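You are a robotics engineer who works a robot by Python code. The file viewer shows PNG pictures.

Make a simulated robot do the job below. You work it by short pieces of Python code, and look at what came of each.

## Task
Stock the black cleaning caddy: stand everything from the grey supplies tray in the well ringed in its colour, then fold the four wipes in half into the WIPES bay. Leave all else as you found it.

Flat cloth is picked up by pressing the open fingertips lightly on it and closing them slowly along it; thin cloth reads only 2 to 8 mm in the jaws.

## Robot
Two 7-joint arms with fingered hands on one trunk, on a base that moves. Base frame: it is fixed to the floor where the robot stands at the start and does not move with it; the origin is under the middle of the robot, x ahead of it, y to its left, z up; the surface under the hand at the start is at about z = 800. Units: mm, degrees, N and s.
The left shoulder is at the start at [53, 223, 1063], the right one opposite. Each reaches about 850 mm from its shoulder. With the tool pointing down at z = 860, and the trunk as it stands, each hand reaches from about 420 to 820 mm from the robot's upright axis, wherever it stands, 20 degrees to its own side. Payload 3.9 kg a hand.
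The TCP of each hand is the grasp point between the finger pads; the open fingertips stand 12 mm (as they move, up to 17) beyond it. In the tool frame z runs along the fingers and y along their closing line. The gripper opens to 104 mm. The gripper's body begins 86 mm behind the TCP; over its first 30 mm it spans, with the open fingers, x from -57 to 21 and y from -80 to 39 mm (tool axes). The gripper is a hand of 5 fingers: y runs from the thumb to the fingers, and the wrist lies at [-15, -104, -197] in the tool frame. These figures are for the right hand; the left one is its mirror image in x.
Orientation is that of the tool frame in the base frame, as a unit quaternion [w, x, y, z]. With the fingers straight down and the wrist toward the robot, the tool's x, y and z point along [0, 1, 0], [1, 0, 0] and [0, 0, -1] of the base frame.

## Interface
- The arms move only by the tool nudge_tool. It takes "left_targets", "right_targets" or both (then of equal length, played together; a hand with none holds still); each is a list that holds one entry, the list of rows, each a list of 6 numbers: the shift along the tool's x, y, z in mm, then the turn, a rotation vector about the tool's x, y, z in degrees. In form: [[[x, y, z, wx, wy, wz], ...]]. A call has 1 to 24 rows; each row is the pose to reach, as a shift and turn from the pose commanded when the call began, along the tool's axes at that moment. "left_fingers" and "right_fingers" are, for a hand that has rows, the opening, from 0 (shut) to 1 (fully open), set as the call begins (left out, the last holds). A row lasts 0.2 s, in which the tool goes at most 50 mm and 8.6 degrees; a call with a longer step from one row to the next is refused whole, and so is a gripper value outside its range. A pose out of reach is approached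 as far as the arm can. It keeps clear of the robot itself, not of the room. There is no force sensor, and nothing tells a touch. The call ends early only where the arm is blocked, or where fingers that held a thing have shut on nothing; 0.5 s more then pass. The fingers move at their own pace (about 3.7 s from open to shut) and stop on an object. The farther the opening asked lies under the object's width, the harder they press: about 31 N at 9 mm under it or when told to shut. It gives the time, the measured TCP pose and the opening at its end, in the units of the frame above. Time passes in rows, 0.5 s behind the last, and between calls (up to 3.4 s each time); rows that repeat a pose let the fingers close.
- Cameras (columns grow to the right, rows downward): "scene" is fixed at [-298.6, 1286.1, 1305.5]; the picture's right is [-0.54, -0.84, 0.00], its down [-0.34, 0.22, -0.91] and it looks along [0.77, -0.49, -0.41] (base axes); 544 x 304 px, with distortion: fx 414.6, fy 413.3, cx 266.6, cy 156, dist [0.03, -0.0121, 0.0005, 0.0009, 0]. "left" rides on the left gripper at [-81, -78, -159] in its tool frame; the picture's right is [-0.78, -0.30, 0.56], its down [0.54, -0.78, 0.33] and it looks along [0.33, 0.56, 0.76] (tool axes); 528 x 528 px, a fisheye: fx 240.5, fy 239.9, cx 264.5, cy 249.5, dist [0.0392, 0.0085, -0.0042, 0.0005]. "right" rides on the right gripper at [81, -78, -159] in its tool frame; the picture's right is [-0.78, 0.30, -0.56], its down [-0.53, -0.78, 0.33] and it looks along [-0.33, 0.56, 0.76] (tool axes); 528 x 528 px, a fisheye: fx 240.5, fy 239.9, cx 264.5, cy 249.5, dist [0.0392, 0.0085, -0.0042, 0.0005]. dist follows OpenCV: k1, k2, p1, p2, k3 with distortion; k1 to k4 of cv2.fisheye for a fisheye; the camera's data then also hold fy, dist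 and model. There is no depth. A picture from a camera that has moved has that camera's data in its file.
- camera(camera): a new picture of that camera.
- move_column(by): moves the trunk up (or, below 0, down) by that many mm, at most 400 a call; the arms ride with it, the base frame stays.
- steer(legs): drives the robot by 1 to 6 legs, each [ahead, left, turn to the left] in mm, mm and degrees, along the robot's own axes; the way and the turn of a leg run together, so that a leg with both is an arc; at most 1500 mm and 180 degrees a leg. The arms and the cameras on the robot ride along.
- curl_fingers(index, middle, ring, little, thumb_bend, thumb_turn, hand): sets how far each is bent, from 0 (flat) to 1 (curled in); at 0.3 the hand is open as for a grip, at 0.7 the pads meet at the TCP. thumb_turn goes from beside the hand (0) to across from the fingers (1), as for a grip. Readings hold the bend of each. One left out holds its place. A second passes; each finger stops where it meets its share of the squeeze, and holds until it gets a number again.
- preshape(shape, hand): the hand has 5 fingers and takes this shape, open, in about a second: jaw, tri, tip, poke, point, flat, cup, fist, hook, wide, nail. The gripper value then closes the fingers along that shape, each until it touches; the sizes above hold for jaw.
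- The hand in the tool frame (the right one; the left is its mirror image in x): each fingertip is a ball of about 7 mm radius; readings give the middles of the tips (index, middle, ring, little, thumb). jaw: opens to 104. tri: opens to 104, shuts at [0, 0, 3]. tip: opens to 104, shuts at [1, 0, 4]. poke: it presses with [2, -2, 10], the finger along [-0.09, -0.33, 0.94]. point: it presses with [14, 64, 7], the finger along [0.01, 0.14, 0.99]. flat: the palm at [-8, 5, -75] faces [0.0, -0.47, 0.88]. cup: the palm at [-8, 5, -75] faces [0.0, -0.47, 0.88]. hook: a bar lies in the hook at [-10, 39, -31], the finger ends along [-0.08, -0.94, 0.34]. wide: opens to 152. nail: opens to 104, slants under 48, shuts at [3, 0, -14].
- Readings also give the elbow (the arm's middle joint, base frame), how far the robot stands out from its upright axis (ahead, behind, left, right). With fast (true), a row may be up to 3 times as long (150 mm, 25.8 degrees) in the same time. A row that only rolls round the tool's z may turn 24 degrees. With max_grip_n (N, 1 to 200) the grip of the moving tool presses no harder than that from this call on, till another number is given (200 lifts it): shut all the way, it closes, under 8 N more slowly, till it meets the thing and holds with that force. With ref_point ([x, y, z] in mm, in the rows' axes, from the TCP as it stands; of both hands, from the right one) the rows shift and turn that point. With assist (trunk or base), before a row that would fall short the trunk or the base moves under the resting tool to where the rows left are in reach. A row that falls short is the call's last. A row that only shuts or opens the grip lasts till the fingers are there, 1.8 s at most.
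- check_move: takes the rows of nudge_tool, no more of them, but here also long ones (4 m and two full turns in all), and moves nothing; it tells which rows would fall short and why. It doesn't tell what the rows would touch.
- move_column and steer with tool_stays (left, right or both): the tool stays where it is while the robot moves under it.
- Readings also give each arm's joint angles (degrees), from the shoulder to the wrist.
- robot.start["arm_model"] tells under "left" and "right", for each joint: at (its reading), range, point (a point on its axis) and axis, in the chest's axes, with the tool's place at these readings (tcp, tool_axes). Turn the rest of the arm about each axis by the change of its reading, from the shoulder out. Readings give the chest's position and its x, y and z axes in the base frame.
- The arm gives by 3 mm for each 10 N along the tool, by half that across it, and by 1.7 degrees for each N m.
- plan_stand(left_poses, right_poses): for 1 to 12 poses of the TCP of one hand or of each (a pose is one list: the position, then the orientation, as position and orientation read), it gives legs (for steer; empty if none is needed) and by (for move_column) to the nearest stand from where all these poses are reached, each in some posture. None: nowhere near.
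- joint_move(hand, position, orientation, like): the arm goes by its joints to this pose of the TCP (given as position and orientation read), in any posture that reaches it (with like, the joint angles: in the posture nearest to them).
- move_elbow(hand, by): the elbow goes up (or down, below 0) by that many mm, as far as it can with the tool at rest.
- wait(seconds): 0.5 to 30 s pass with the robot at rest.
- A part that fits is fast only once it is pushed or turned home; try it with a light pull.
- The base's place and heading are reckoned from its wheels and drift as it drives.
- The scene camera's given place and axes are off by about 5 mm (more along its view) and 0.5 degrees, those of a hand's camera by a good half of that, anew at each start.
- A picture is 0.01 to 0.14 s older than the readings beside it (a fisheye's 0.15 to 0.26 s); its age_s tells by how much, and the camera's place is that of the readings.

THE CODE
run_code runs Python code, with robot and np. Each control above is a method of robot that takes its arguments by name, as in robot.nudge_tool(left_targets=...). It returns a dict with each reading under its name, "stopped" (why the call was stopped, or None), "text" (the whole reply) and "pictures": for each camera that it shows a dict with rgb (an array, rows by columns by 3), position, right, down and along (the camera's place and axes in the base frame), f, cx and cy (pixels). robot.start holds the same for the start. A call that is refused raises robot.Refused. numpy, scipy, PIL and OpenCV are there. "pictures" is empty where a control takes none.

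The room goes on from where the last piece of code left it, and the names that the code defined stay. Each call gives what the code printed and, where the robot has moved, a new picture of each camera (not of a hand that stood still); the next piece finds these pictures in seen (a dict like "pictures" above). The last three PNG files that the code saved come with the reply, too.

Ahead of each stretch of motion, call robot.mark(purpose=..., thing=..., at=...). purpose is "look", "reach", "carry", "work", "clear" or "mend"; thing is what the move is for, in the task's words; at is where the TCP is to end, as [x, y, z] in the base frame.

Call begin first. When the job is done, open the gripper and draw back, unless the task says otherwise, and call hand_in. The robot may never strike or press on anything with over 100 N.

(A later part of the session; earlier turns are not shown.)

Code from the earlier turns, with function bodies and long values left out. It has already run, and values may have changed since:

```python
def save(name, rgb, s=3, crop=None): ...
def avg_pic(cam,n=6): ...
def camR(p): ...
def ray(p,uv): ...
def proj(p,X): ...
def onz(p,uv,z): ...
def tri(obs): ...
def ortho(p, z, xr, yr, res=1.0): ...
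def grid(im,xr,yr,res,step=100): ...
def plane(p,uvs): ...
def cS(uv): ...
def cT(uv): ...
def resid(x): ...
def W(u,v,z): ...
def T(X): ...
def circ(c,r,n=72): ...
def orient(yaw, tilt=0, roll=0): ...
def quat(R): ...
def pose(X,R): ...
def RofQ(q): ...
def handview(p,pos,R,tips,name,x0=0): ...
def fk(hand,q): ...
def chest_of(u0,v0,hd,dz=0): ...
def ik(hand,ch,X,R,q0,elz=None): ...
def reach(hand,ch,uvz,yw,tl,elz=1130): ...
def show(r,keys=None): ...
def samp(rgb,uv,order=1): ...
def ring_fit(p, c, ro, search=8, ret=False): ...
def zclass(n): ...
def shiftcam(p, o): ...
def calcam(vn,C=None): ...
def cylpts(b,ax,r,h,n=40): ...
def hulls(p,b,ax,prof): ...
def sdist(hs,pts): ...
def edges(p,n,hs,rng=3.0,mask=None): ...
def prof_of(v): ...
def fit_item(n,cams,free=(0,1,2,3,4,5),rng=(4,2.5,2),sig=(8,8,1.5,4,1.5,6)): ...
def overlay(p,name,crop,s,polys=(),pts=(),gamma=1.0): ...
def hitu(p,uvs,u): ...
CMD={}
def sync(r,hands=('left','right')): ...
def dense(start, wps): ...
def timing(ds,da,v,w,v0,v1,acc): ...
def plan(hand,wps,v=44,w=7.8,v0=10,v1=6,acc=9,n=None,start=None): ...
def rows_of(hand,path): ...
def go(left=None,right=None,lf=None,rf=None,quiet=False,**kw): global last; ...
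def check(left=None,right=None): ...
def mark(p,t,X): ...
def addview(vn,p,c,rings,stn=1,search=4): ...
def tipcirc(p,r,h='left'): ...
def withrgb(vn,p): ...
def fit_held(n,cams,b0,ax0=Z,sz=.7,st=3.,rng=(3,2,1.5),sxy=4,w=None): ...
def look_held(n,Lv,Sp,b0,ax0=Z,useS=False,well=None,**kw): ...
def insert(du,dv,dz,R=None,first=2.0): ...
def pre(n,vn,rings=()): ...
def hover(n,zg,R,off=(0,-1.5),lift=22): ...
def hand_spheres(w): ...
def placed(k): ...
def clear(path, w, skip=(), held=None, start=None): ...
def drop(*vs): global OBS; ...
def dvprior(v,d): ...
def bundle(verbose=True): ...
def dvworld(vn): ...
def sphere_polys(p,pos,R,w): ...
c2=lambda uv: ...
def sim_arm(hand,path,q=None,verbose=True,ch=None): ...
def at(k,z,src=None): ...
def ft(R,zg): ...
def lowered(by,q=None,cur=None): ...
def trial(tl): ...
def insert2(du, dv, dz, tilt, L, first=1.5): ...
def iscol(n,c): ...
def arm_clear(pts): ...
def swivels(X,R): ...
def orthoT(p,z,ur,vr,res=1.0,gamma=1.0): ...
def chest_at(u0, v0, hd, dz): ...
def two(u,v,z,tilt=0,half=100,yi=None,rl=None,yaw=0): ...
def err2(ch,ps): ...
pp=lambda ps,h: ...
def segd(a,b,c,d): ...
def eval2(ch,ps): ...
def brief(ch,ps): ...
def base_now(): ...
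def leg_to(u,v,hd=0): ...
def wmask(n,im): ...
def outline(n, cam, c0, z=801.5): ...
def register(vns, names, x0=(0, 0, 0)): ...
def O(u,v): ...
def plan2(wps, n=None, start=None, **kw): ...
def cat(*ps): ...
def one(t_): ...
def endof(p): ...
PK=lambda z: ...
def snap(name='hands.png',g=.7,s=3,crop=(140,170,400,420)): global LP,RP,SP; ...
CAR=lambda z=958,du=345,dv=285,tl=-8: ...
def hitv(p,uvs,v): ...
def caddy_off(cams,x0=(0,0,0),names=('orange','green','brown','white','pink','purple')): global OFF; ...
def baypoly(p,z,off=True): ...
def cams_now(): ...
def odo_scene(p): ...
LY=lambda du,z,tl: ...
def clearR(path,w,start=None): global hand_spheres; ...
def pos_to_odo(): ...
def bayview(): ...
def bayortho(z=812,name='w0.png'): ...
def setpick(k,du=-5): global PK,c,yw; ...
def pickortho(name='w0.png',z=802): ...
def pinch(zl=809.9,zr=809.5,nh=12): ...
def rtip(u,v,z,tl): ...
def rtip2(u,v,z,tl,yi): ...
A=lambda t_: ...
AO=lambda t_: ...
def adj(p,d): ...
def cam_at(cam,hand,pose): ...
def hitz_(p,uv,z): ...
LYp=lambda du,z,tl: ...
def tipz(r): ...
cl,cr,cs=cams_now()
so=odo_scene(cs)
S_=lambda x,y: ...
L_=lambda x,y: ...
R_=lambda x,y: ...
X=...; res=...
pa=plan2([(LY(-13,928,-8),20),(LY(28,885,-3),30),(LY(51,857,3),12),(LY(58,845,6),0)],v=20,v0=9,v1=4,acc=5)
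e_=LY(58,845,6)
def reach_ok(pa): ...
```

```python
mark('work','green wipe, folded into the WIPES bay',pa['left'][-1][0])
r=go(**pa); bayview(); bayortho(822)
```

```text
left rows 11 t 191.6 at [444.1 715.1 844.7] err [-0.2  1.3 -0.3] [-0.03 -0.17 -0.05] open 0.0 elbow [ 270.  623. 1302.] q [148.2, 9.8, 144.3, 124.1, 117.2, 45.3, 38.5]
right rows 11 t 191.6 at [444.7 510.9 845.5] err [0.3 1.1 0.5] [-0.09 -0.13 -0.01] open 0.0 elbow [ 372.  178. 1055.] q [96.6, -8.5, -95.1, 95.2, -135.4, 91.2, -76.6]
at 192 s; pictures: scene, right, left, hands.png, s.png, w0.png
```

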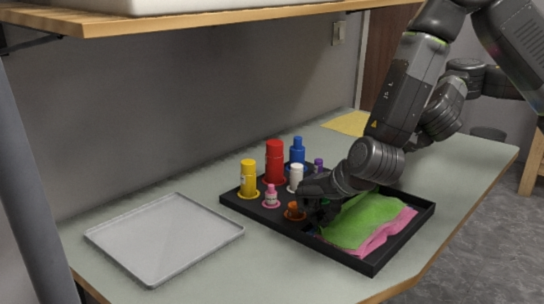

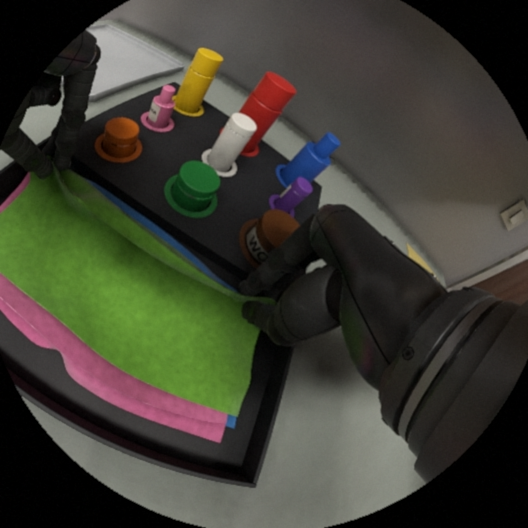

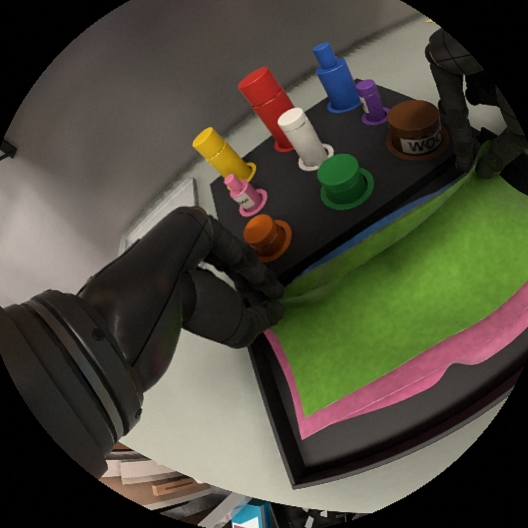

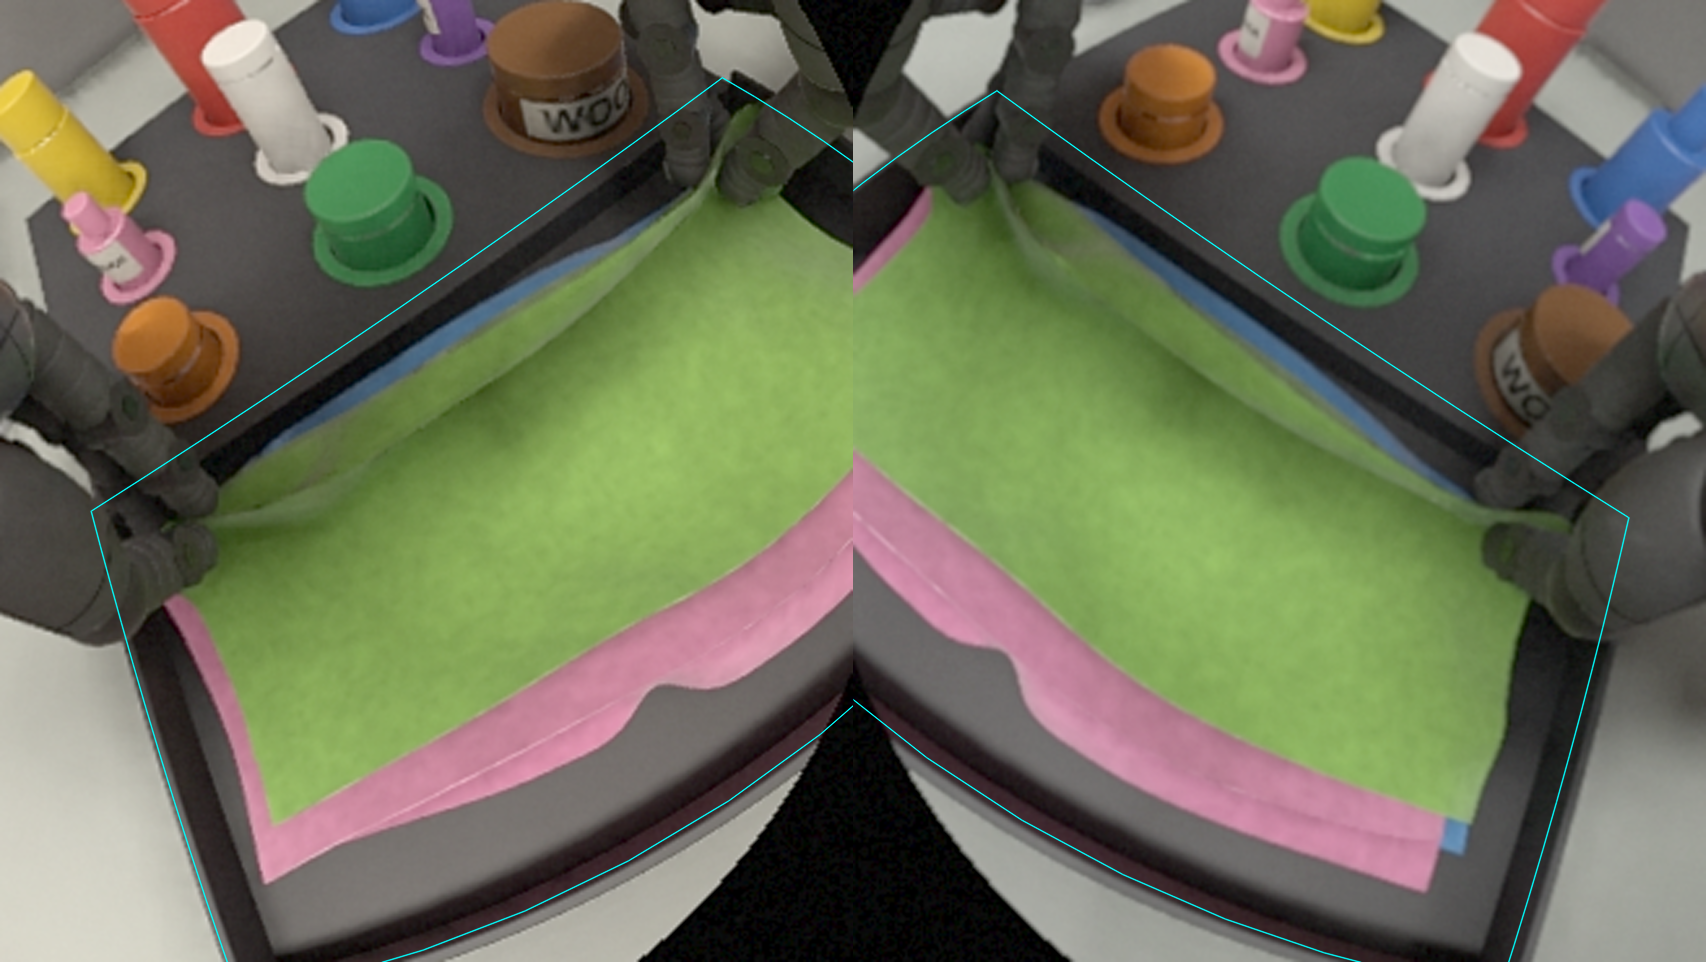

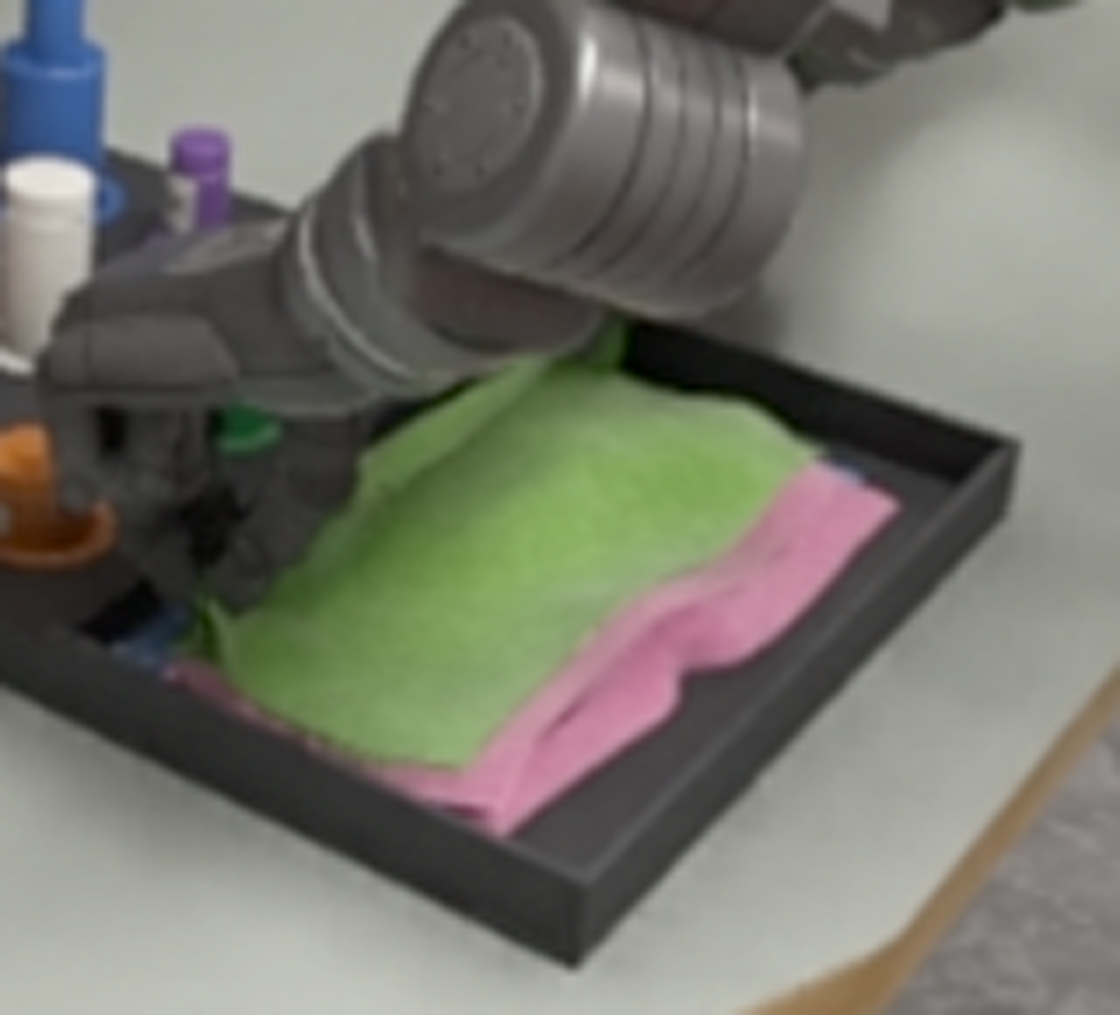

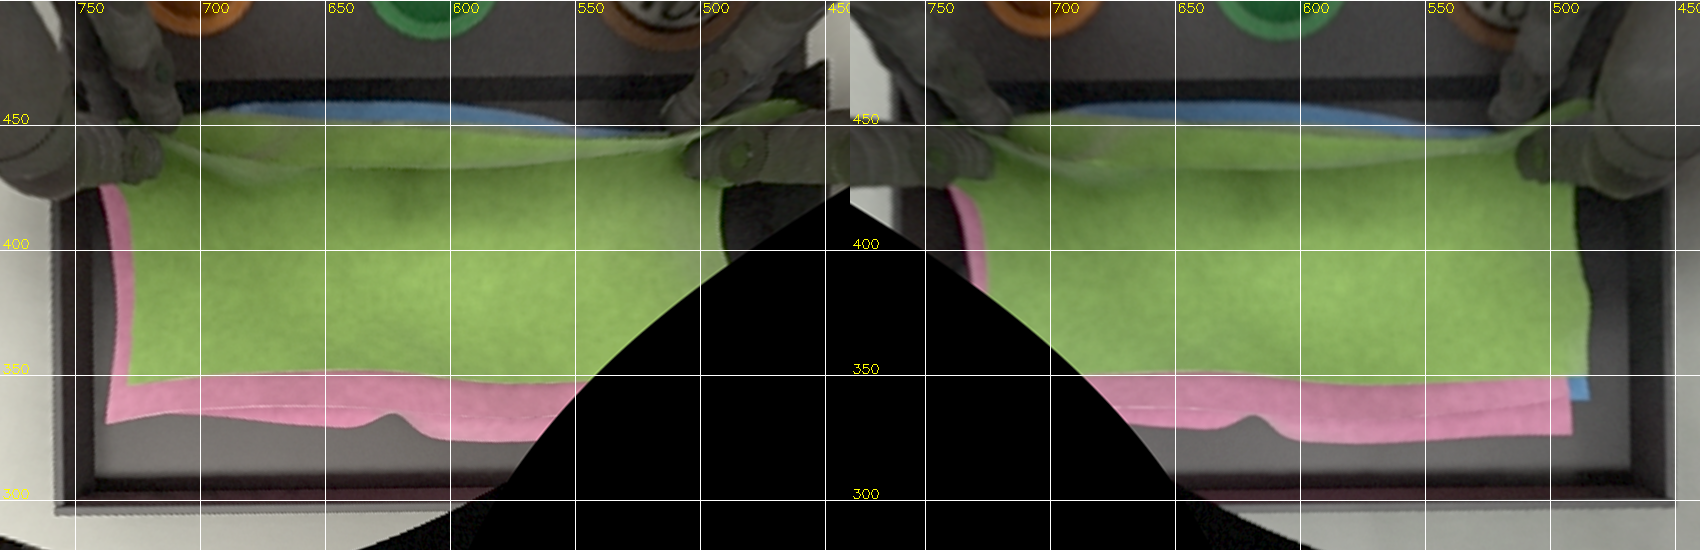

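```python
pa=cat(*[one(LY(58,845+dz,6)) for dz in(.3,1,2.5,7)])
pa=cat(pa,plan2([(LY(58,882,5),15),(LY(45,912,2),0)],start=endof(pa),v=22,v0=10,v1=5,acc=6))
print(len(pa['left'])); clear(pa['left'],28); clearR(pa['right'],28)
mark('clear','green wipe',pa['left'][-1][0])
r=go(**pa,lf=28/102,rf=28/102); bayview(); bayortho(825)
```

```text
9
clearance {'orange': 19}
clearance {'brown': 9}
left rows 9 t 194.6 at [431.7 715.9 911.2] err [ 0.4  2.1 -0.8] [-0.19 -0.03  0.04] open 30.8 elbow [ 224.  588. 1343.] q [159.3, 3.4, 139.7, 123.8, 95.4, 40.8, 61.4]
right rows 9 t 194.6 at [431.9 510.7 911.6] err [ 0.5  0.9 -0.4] [-0.23 -0.12 -0.05] open 29.2 elbow [ 371.  176. 1103.] q [105.1, -8.3, -88.6, 95.1, -122.8, 93.6, -79.6]
at 195 s; pictures: scene, right, left, hands.png, s.png, w0.png
```

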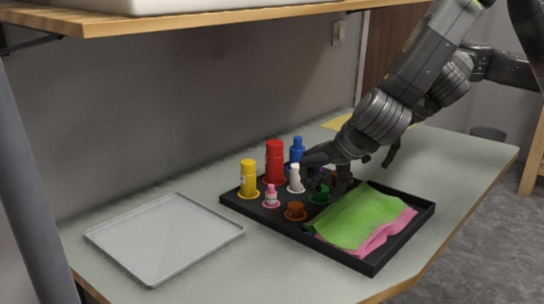

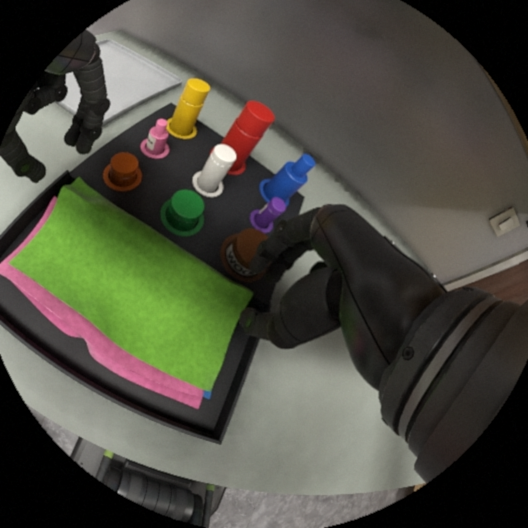

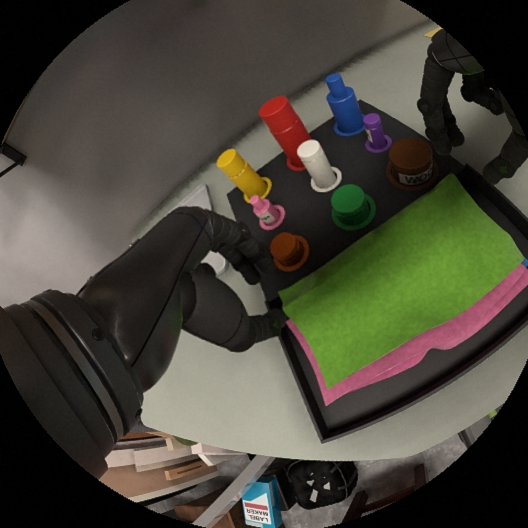

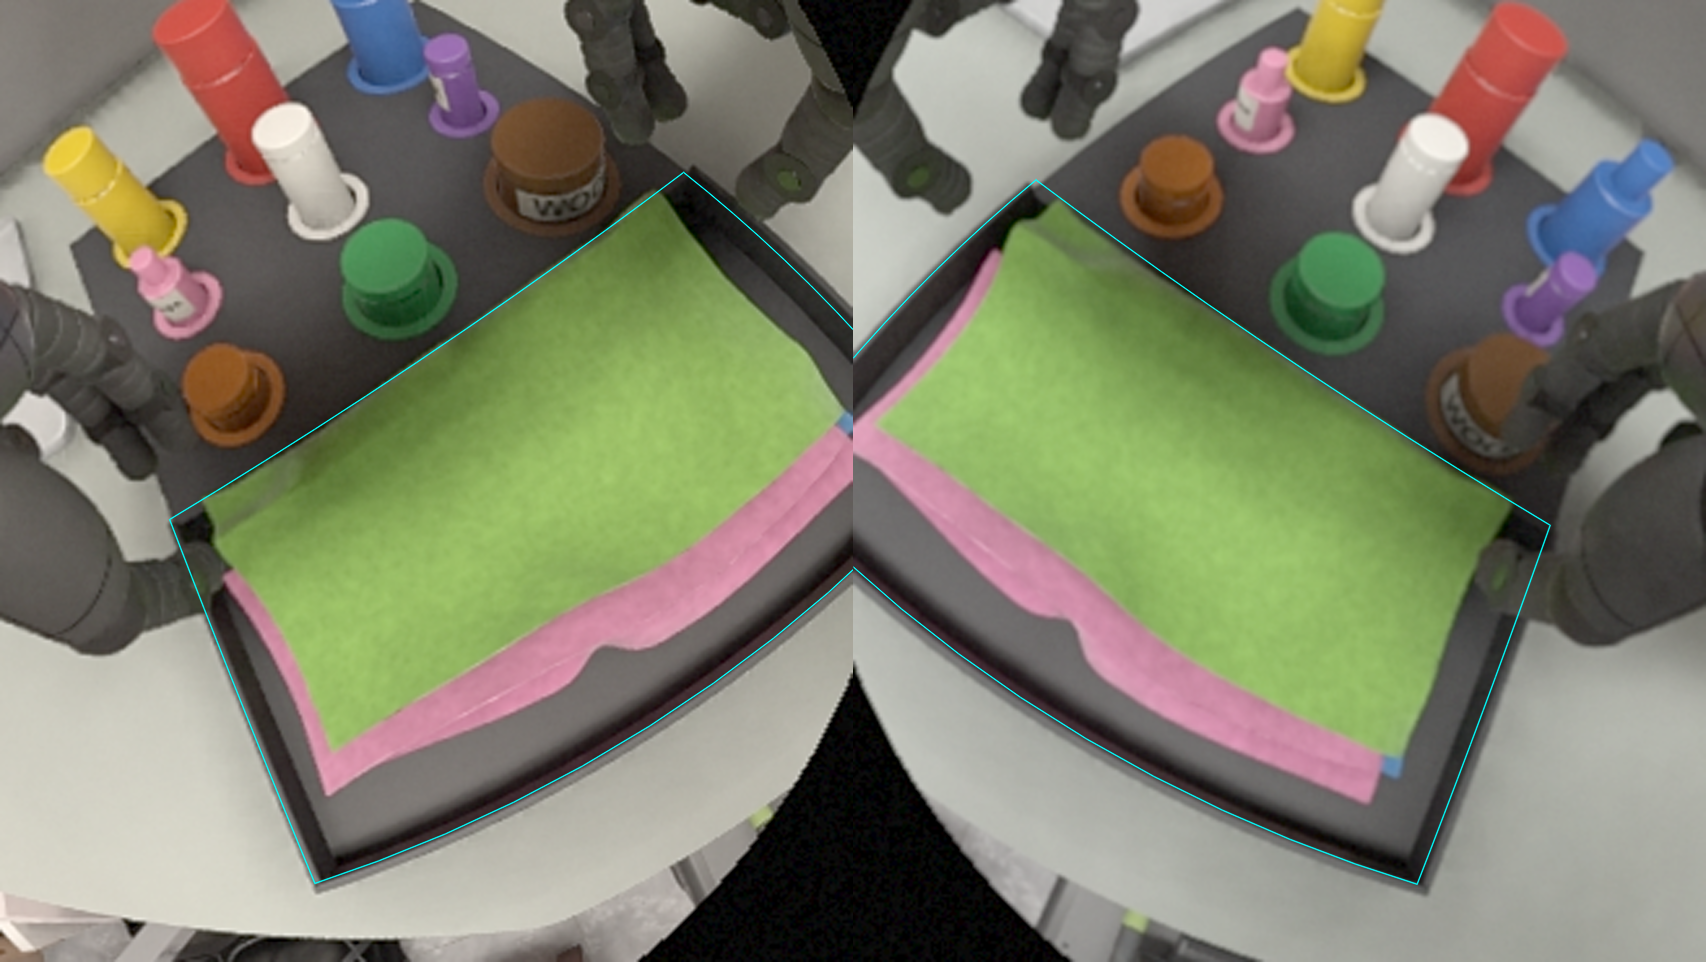

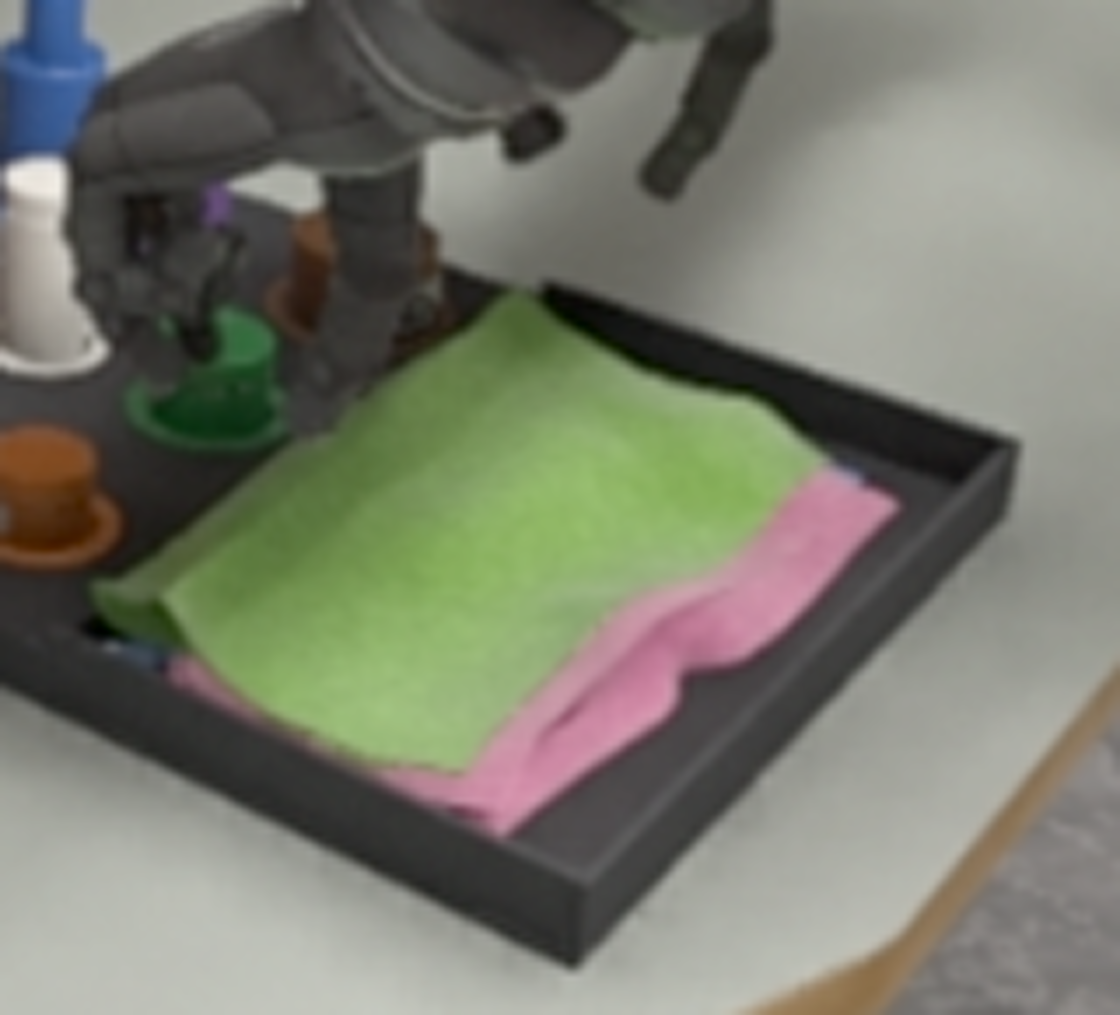

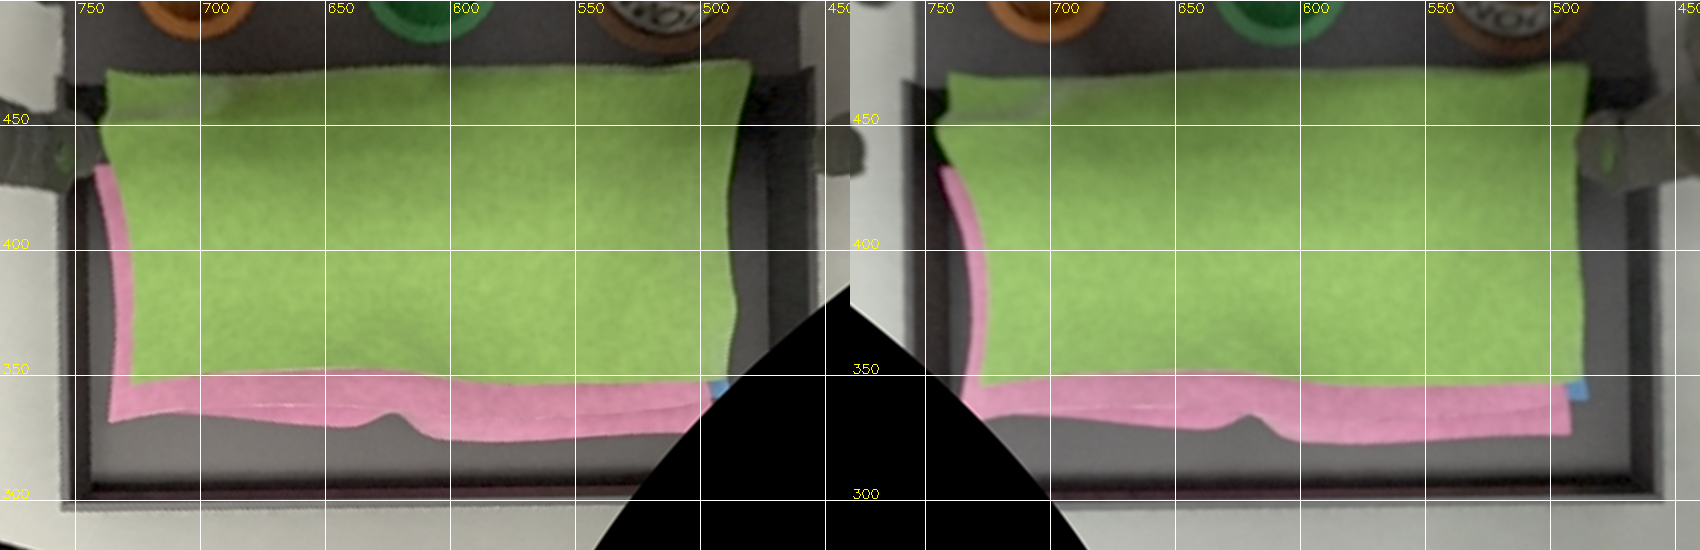

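```python
cl,cr,cs=cams_now(); so=odo_scene(cs)
S_=lambda x,y:np.array([[290+x/7-.5,140+y/7-.5]]); L_=lambda x,y:np.array([[200+x/2.6-.5,100+y/2.6-.5]]); R_=lambda x,y:np.array([[(x-853)/2.6-.5,100+y/2.6-.5]])
for n,ob in (('back-left',[(so,S_(93,585)),(cl,L_(203,498)),(cr,R_(1055,201))]),('back-right',[(so,S_(518,287)),(cl,L_(660,191)),(cr,R_(1511,510))]),('front-left',[(so,S_(464,770)),(cl,L_(333,753)),(cr,R_(877,425))]),('ridge-left',[(so,S_(163,595)),(cl,L_(214,540)),(cr,R_(1015,222))])):
    X,res=tri(ob); print(n,T(X).round(1),np.round(res,1))
print(O(303,464),O(473,754))
```

```text
back-left [466.7 735.3 832.7] [0.4 2.1 1.8]
back-right [465.  489.2 838.2] [1.  1.3 1.9]
front-left [346.1 728.3 823.1] [0.2 0.1 0.2]
ridge-left [442.9 735.1 840.4] [1.  2.  1.5]
[301.04707575 462.96917468] [471.63620543 752.6230178 ]
at 195 s; pictures: none, as the robot has not moved
```

```python
mark('reach','yellow wipe',W(708,117,812))
lg=leg_to(19,-180); print(lg)
r=robot.steer(legs=[lg]); last=r; sync(last); print(r['stopped'],base_now(),{k:T(CMD[k][0]).round(1) for k in CMD})
snap(); cl,cr,cs=cams_now()
OFF=register(['La','Ra'],['yellow'],np.array([-3,-14,0.])); pos_to_odo(); setpick('yellow',du=0); pickortho()
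```

```text
[15.0, -515.6, 0.1]
None (array([  15.10067902, -182.03650594]), np.float64(-0.20000000000000284)) {'left': array([448. , 198.4, 910.7]), 'right': array([446.4,  -6.9, 911.8])}
register [ -2.16 -13.65  -0.38] median 1.03 {'yellow': 3268}
yellow [708.4  14.9] -1.2 rel [693. 197.]
at 198 s; pictures: scene, right, left, hands.png, w0.png
```

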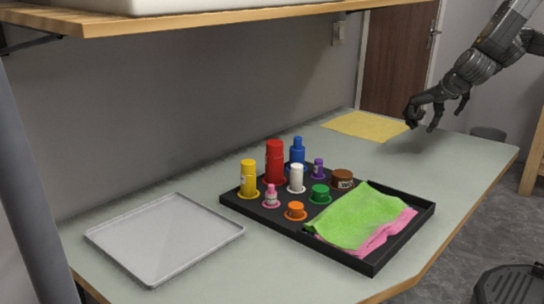

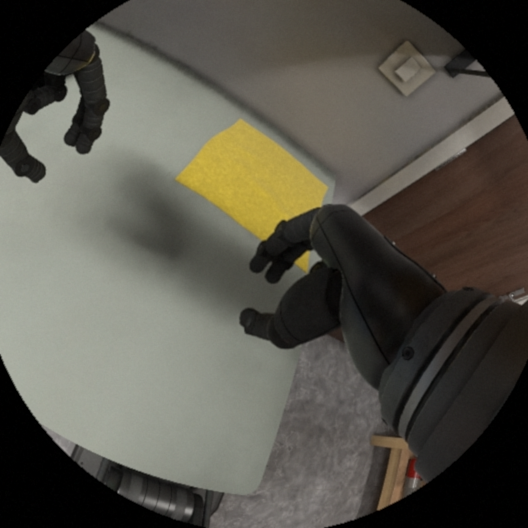

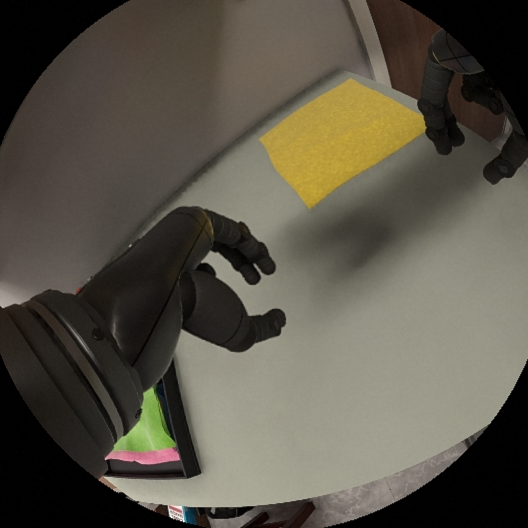

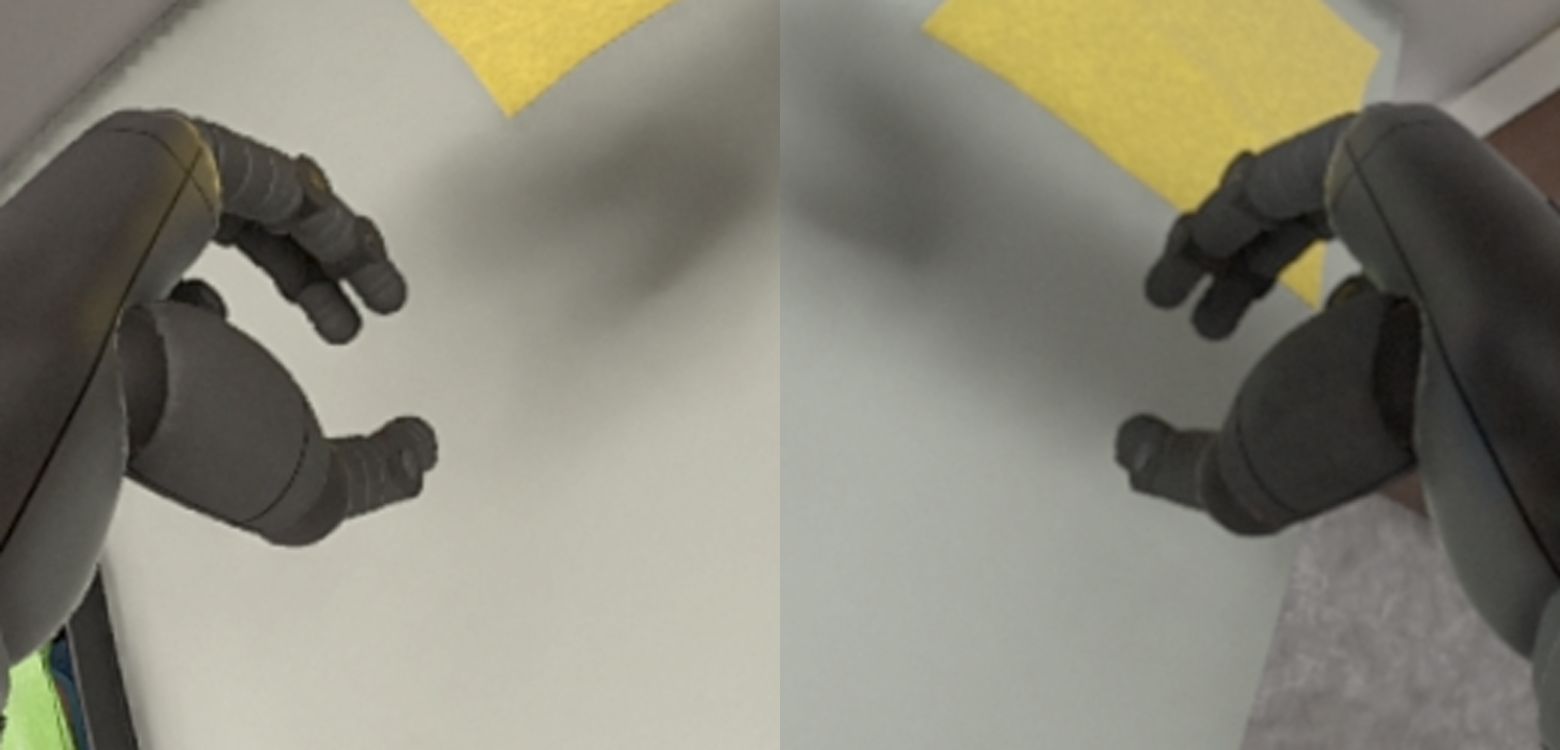

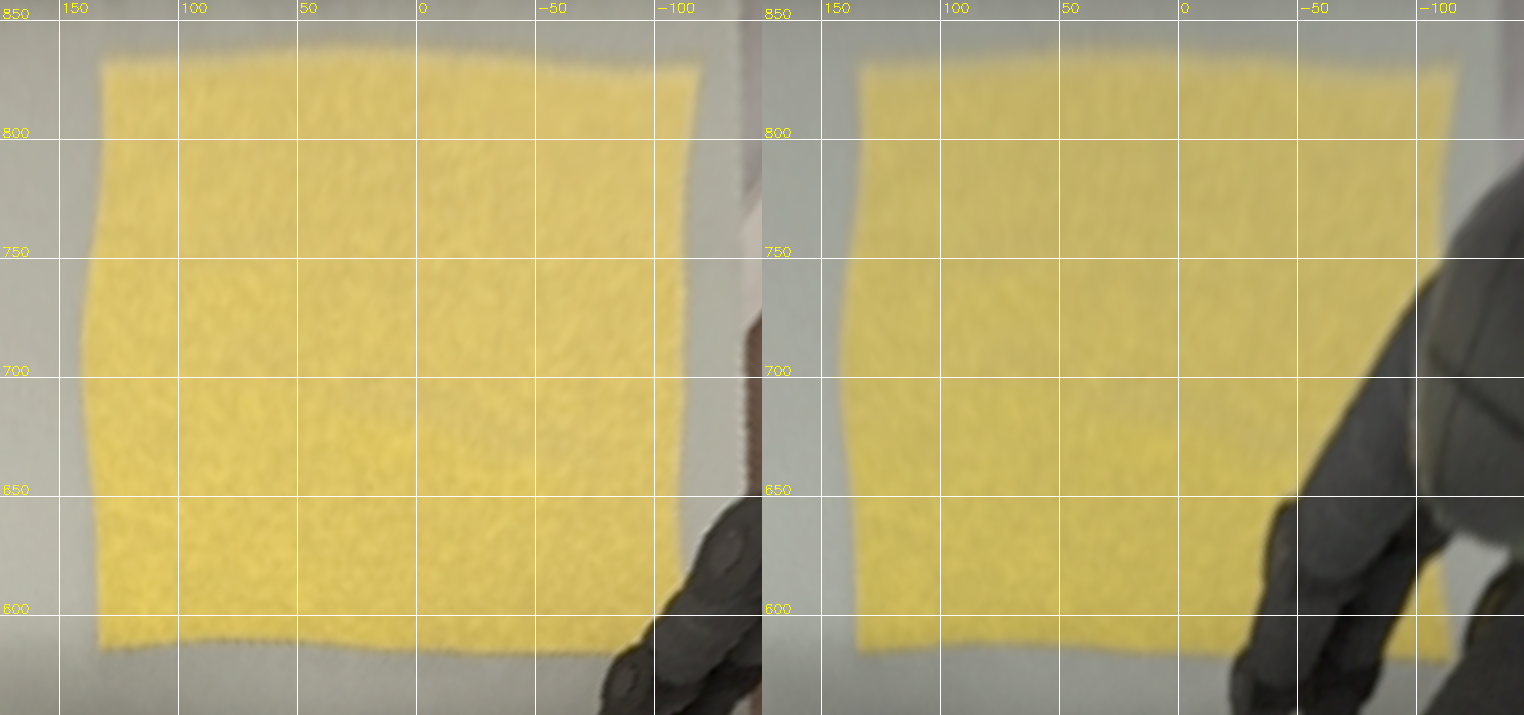

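```python
setpick('yellow',du=-1)
pa=cat(plan2([(PK(895,-110,12,1),60),(PK(856,-4,0,1),30),(PK(821,tl=1),0)],v1=10),one(PK(815.5,tl=1)),one(PK(811.5,tl=1)),one(PK(809.0,tl=1)))
print(len(pa['left']),[T(p[0]).round(0).tolist() for p in pa['left']])
clear(pa['left'],49); clearR(pa['right'],49); sim_arm('left',pa['left']); sim_arm('right',pa['right']); reach_ok(pa)
```

```text
yellow [707.4  14.9] -1.2 rel [692. 197.]
13 [[461.0, 192.0, 909.0], [482.0, 183.0, 907.0], [511.0, 169.0, 904.0], [548.0, 152.0, 900.0], [588.0, 137.0, 894.0], [630.0, 126.0, 883.0], [668.0, 121.0, 870.0], [696.0, 118.0, 855.0], [707.0, 117.0, 835.0], [709.0, 117.0, 821.0], [709.0, 117.0, 816.0], [709.0, 117.0, 812.0], [709.0, 117.0, 809.0]]
clearance {}
clearance {}
  arm: shelf (76, 0.5, [668.0, 121.0, 870.0], [355.0, -3.0, 1217.0]) err 0.0 end q [117.  -6. 144.  66.  91.  37. 109.] elbow [ 382.   14. 1155.] min q4 66
  arm: shelf (94, 1.0, [586.0, -68.0, 894.0], [391.0, -390.0, 1085.0]) err 0.0 end q [  92.  -10.  -92.   38. -122.   57. -123.] elbow [ 381. -329. 1031.] min q4 38
every row is in reach
left fingertips at
at 198 s; pictures: scene
```

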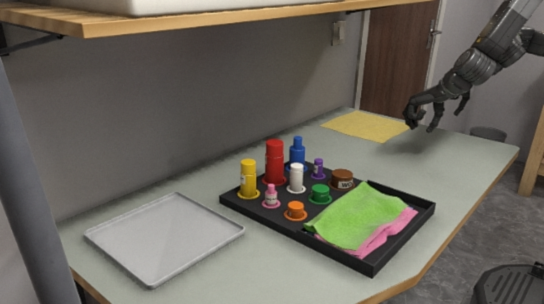

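```python
mark('reach','yellow wipe',pa['left'][-1][0])
r=go(**pa,lf=49/102,rf=49/102); show(r,['fingertips']); tipz(r); snap(s=4,crop=(180,200,380,400))
```

```text
left rows 13 t 200.6 at [709.9 115.4 812.7] err [ 0.4 -1.5  3.7] [ 0.04 -0.2   0.27] open 49.4 elbow [ 378.   21. 1167.] q [119.6, -4.8, 147.8, 66.8, 87.4, 34.2, 108.6]
right rows 13 t 200.6 at [705.3 -88.8 811.6] err [-0.1 -1.7  2.6] [0.06 0.03 0.16] open 48.9 elbow [ 382. -335. 1035.] q [93.2, -9.5, -92.6, 39.5, -121.2, 57.7, -122.2]
left_fingertips [[-8.7, 32.5, 4.6], [9.1, 31.5, 5.1], [24.2, -7.0, -55.3], [36.0, -8.0, -61.3], [-0.9, -32.0, 1.7]]
right_fingertips [[8.7, 32.6, 4.6], [-8.6, 31.7, 3.6], [-25.2, -7.1, -55.2], [-36.1, -7.3, -61.8], [-0.8, -33.0, 2.8]]
left [[741.8, 104.2, 809.5], [742.1, 121.9, 807.8], [678.0, 116.5, 810.3]]
right [[737.6, -78.7, 808.3], [737.3, -96.1, 808.1], [672.4, -90.6, 808.1]]
at 201 s; pictures: scene, right, left, hands.png
```

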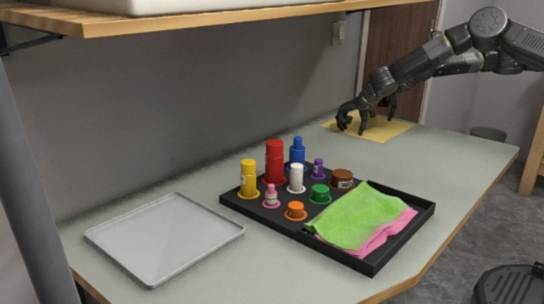

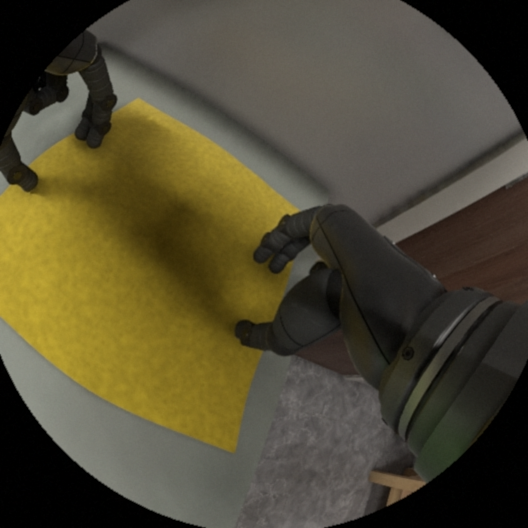

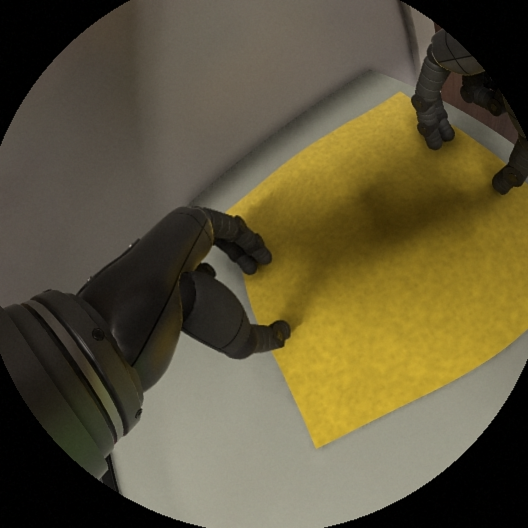

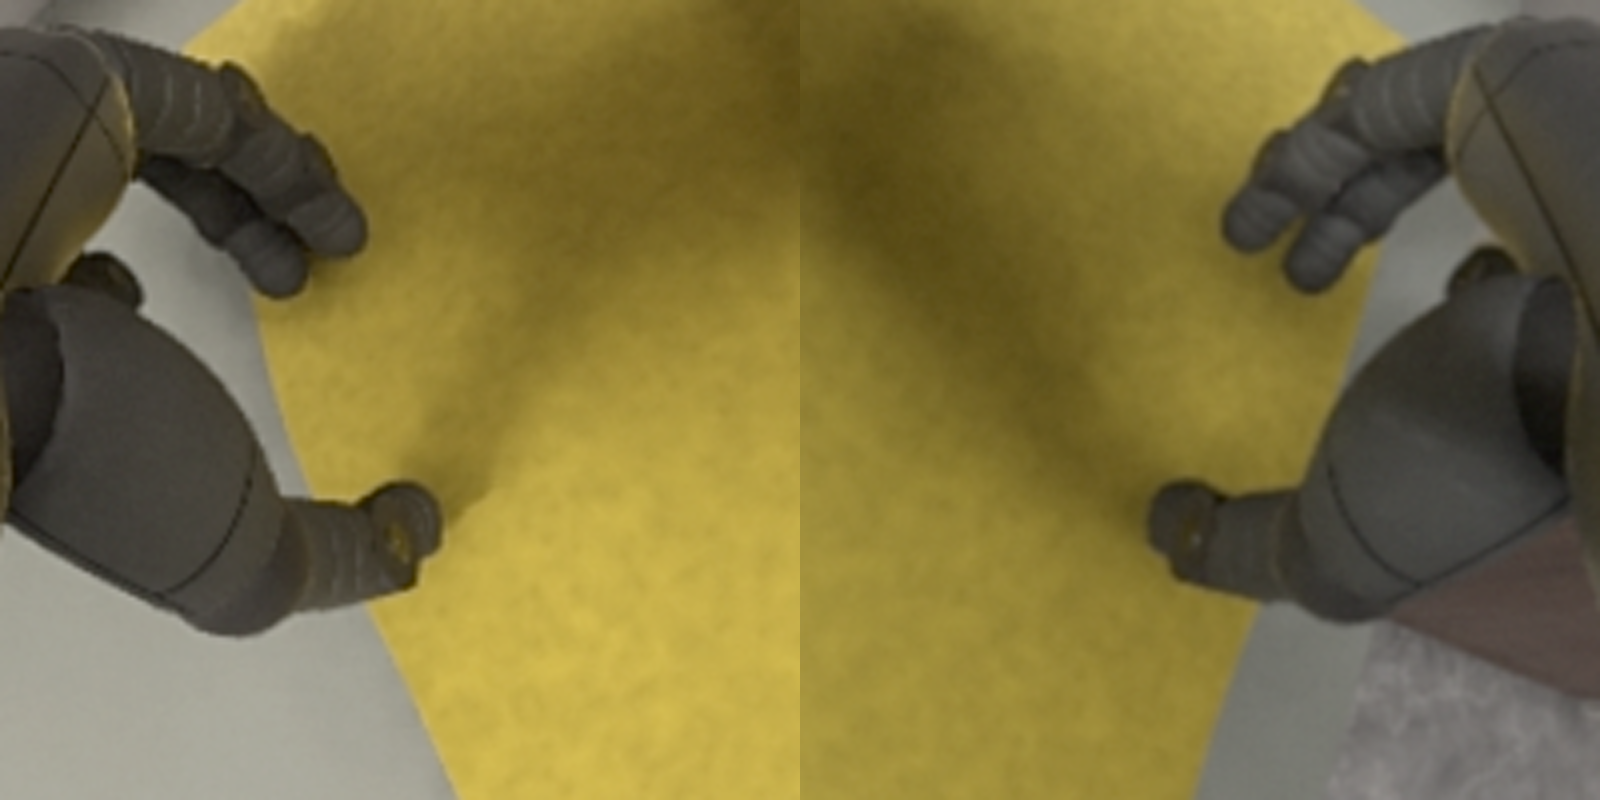

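```python
mark('work','yellow wipe',CMD['left'][0])
t_={'left':PK(809.3,tl=1.2)['left'],'right':PK(808.2,tl=1.6)['right']}
r=go(**cat(*[one(t_)]*11),lf=0,rf=0,max_grip_n=20); show(r,['fingertips']); tipz(r); snap(s=4,crop=(180,200,380,400))
```

```text
left rows 11 t 203.2 at [710.3 115.5 812.7] err [ 0.9 -1.4  3.4] [0.07 0.16 0.18] open 1.9 elbow [ 379.   21. 1166.] q [119.5, -4.8, 147.6, 66.5, 87.1, 34.4, 109.0]
right rows 11 t 203.2 at [704.7 -88.5 810.3] err [-0.6 -1.4  2.1] [ 0.02  0.16 -0.27] open 3.8 elbow [ 382. -336. 1034.] q [93.1, -9.3, -93.0, 40.2, -122.0, 57.7, -120.8]
left_fingertips [[-5.3, -2.8, 2.6], [8.3, -1.4, 2.8], [24.7, -7.3, -58.2], [36.2, -8.3, -64.2], [-0.5, -16.6, 1.9]]
right_fingertips [[6.9, -1.6, 2.7], [-8.9, -2.6, 0.9], [-24.8, -6.7, -59.8], [-35.8, -7.7, -64.7], [1.2, -16.6, 1.4]]
left [[707.2, 110.2, 810.4], [709.6, 123.6, 809.3], [693.8, 116.0, 810.5]]
right [[703.0, -81.5, 808.0], [702.4, -97.4, 808.7], [688.1, -87.7, 808.5]]
at 204 s; pictures: scene, right, left, hands.png
```

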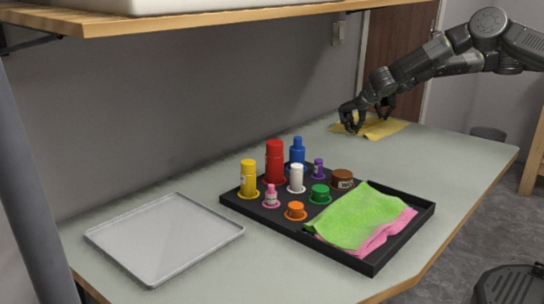

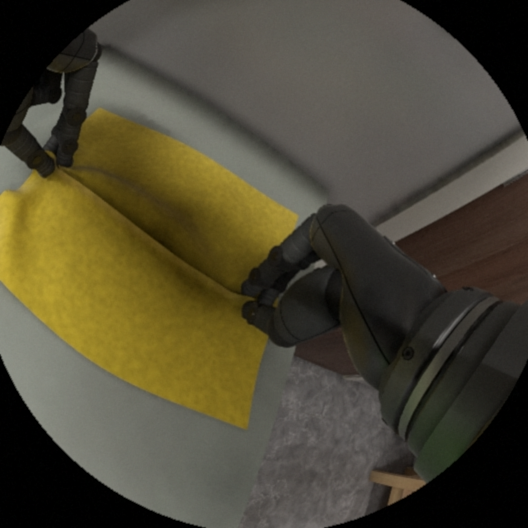

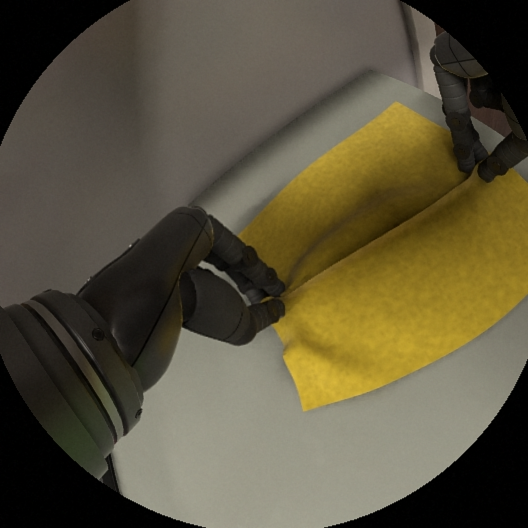

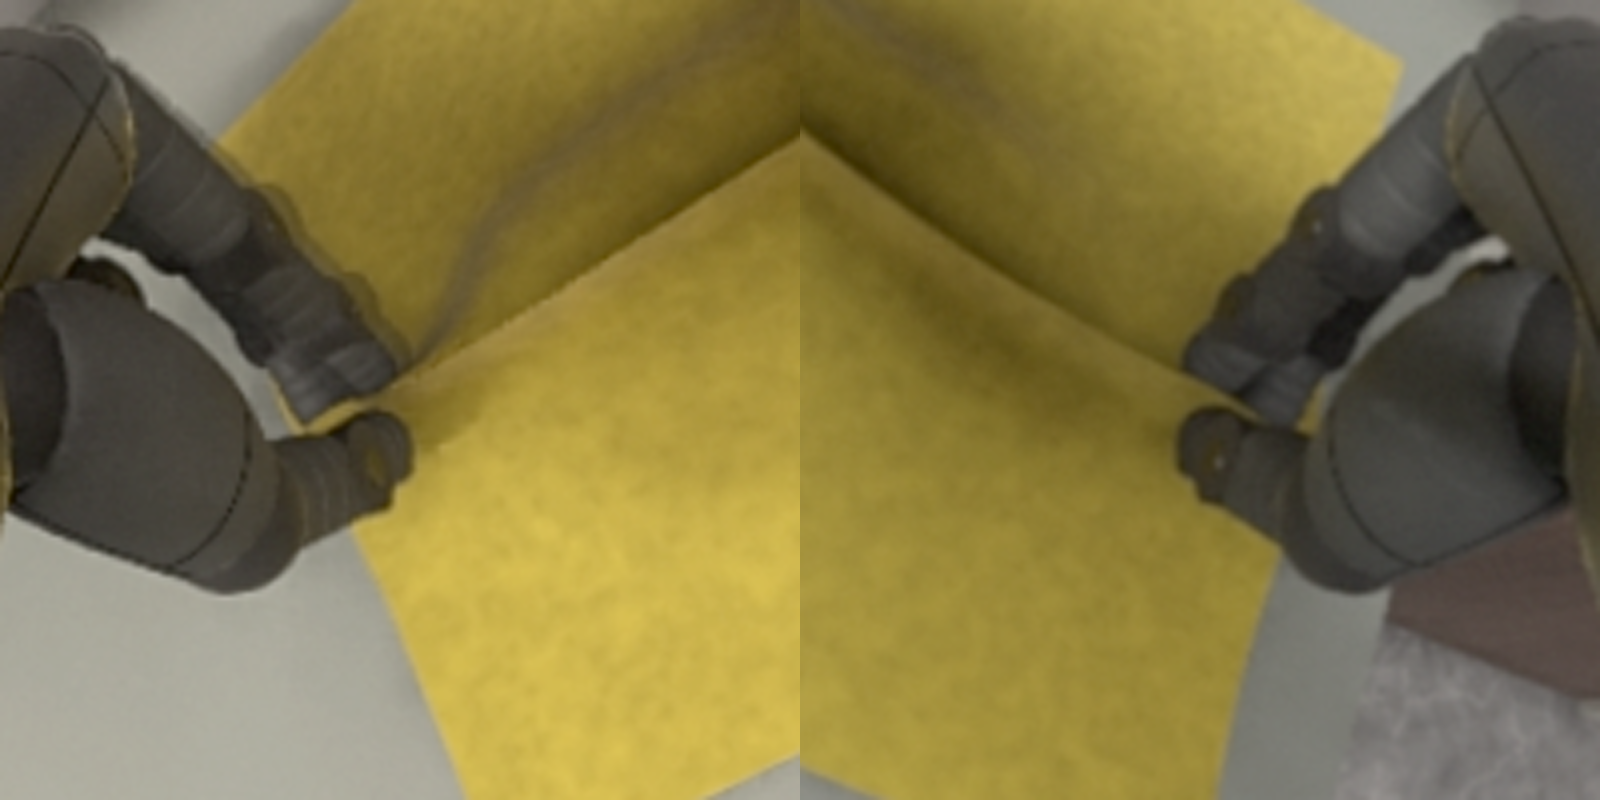

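```python
pa=plan2([(PK(830,tl=1),8),(PK(932,-20,0,-2),45),(PK(942,-235,30,-6),60),(CAR(972,340,290),0)],v=36,v0=7,v1=5,acc=6)
print(len(pa['left']),[T(p[0]).round(0).tolist() for p in pa['left']])
clear(pa['left'],0); clearR(pa['right'],0); sim_arm('left',pa['left']); sim_arm('right',pa['right'])
ok=reach_ok(pa); snap(s=4,crop=(180,200,380,400))
```

```text
18 [[709.0, 117.0, 819.0], [709.0, 117.0, 833.0], [705.0, 117.0, 853.0], [700.0, 117.0, 878.0], [691.0, 117.0, 908.0], [666.0, 120.0, 930.0], [633.0, 125.0, 935.0], [599.0, 129.0, 936.0], [565.0, 134.0, 938.0], [531.0, 139.0, 939.0], [498.0, 146.0, 942.0], [465.0, 155.0, 946.0], [434.0, 168.0, 952.0], [409.0, 181.0, 958.0], [389.0, 192.0, 964.0], [373.0, 201.0, 968.0], [362.0, 206.0, 970.0], [355.0, 210.0, 972.0]]
clearance {'shelf': 37}
clearance {'shelf': 37}
  arm: shelf (38, 1.0, [599.0, 129.0, 936.0], [315.0, -26.0, 1271.0]) err 0.0 end q [163.  -8. 121. 127.  70.  56.  79.] elbow [ 216.    6. 1356.] min q4 66
  arm: shelf (38, 1.0, [597.0, -75.0, 936.0], [389.0, -385.0, 1107.0]) err 0.0 end q [ 113.  -13.  -79.   96. -105.  100.  -75.] elbow [ 369. -316. 1145.] min q4 38
every row is in reach
left fingertips at
at 204 s; pictures: scene, hands.png
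```

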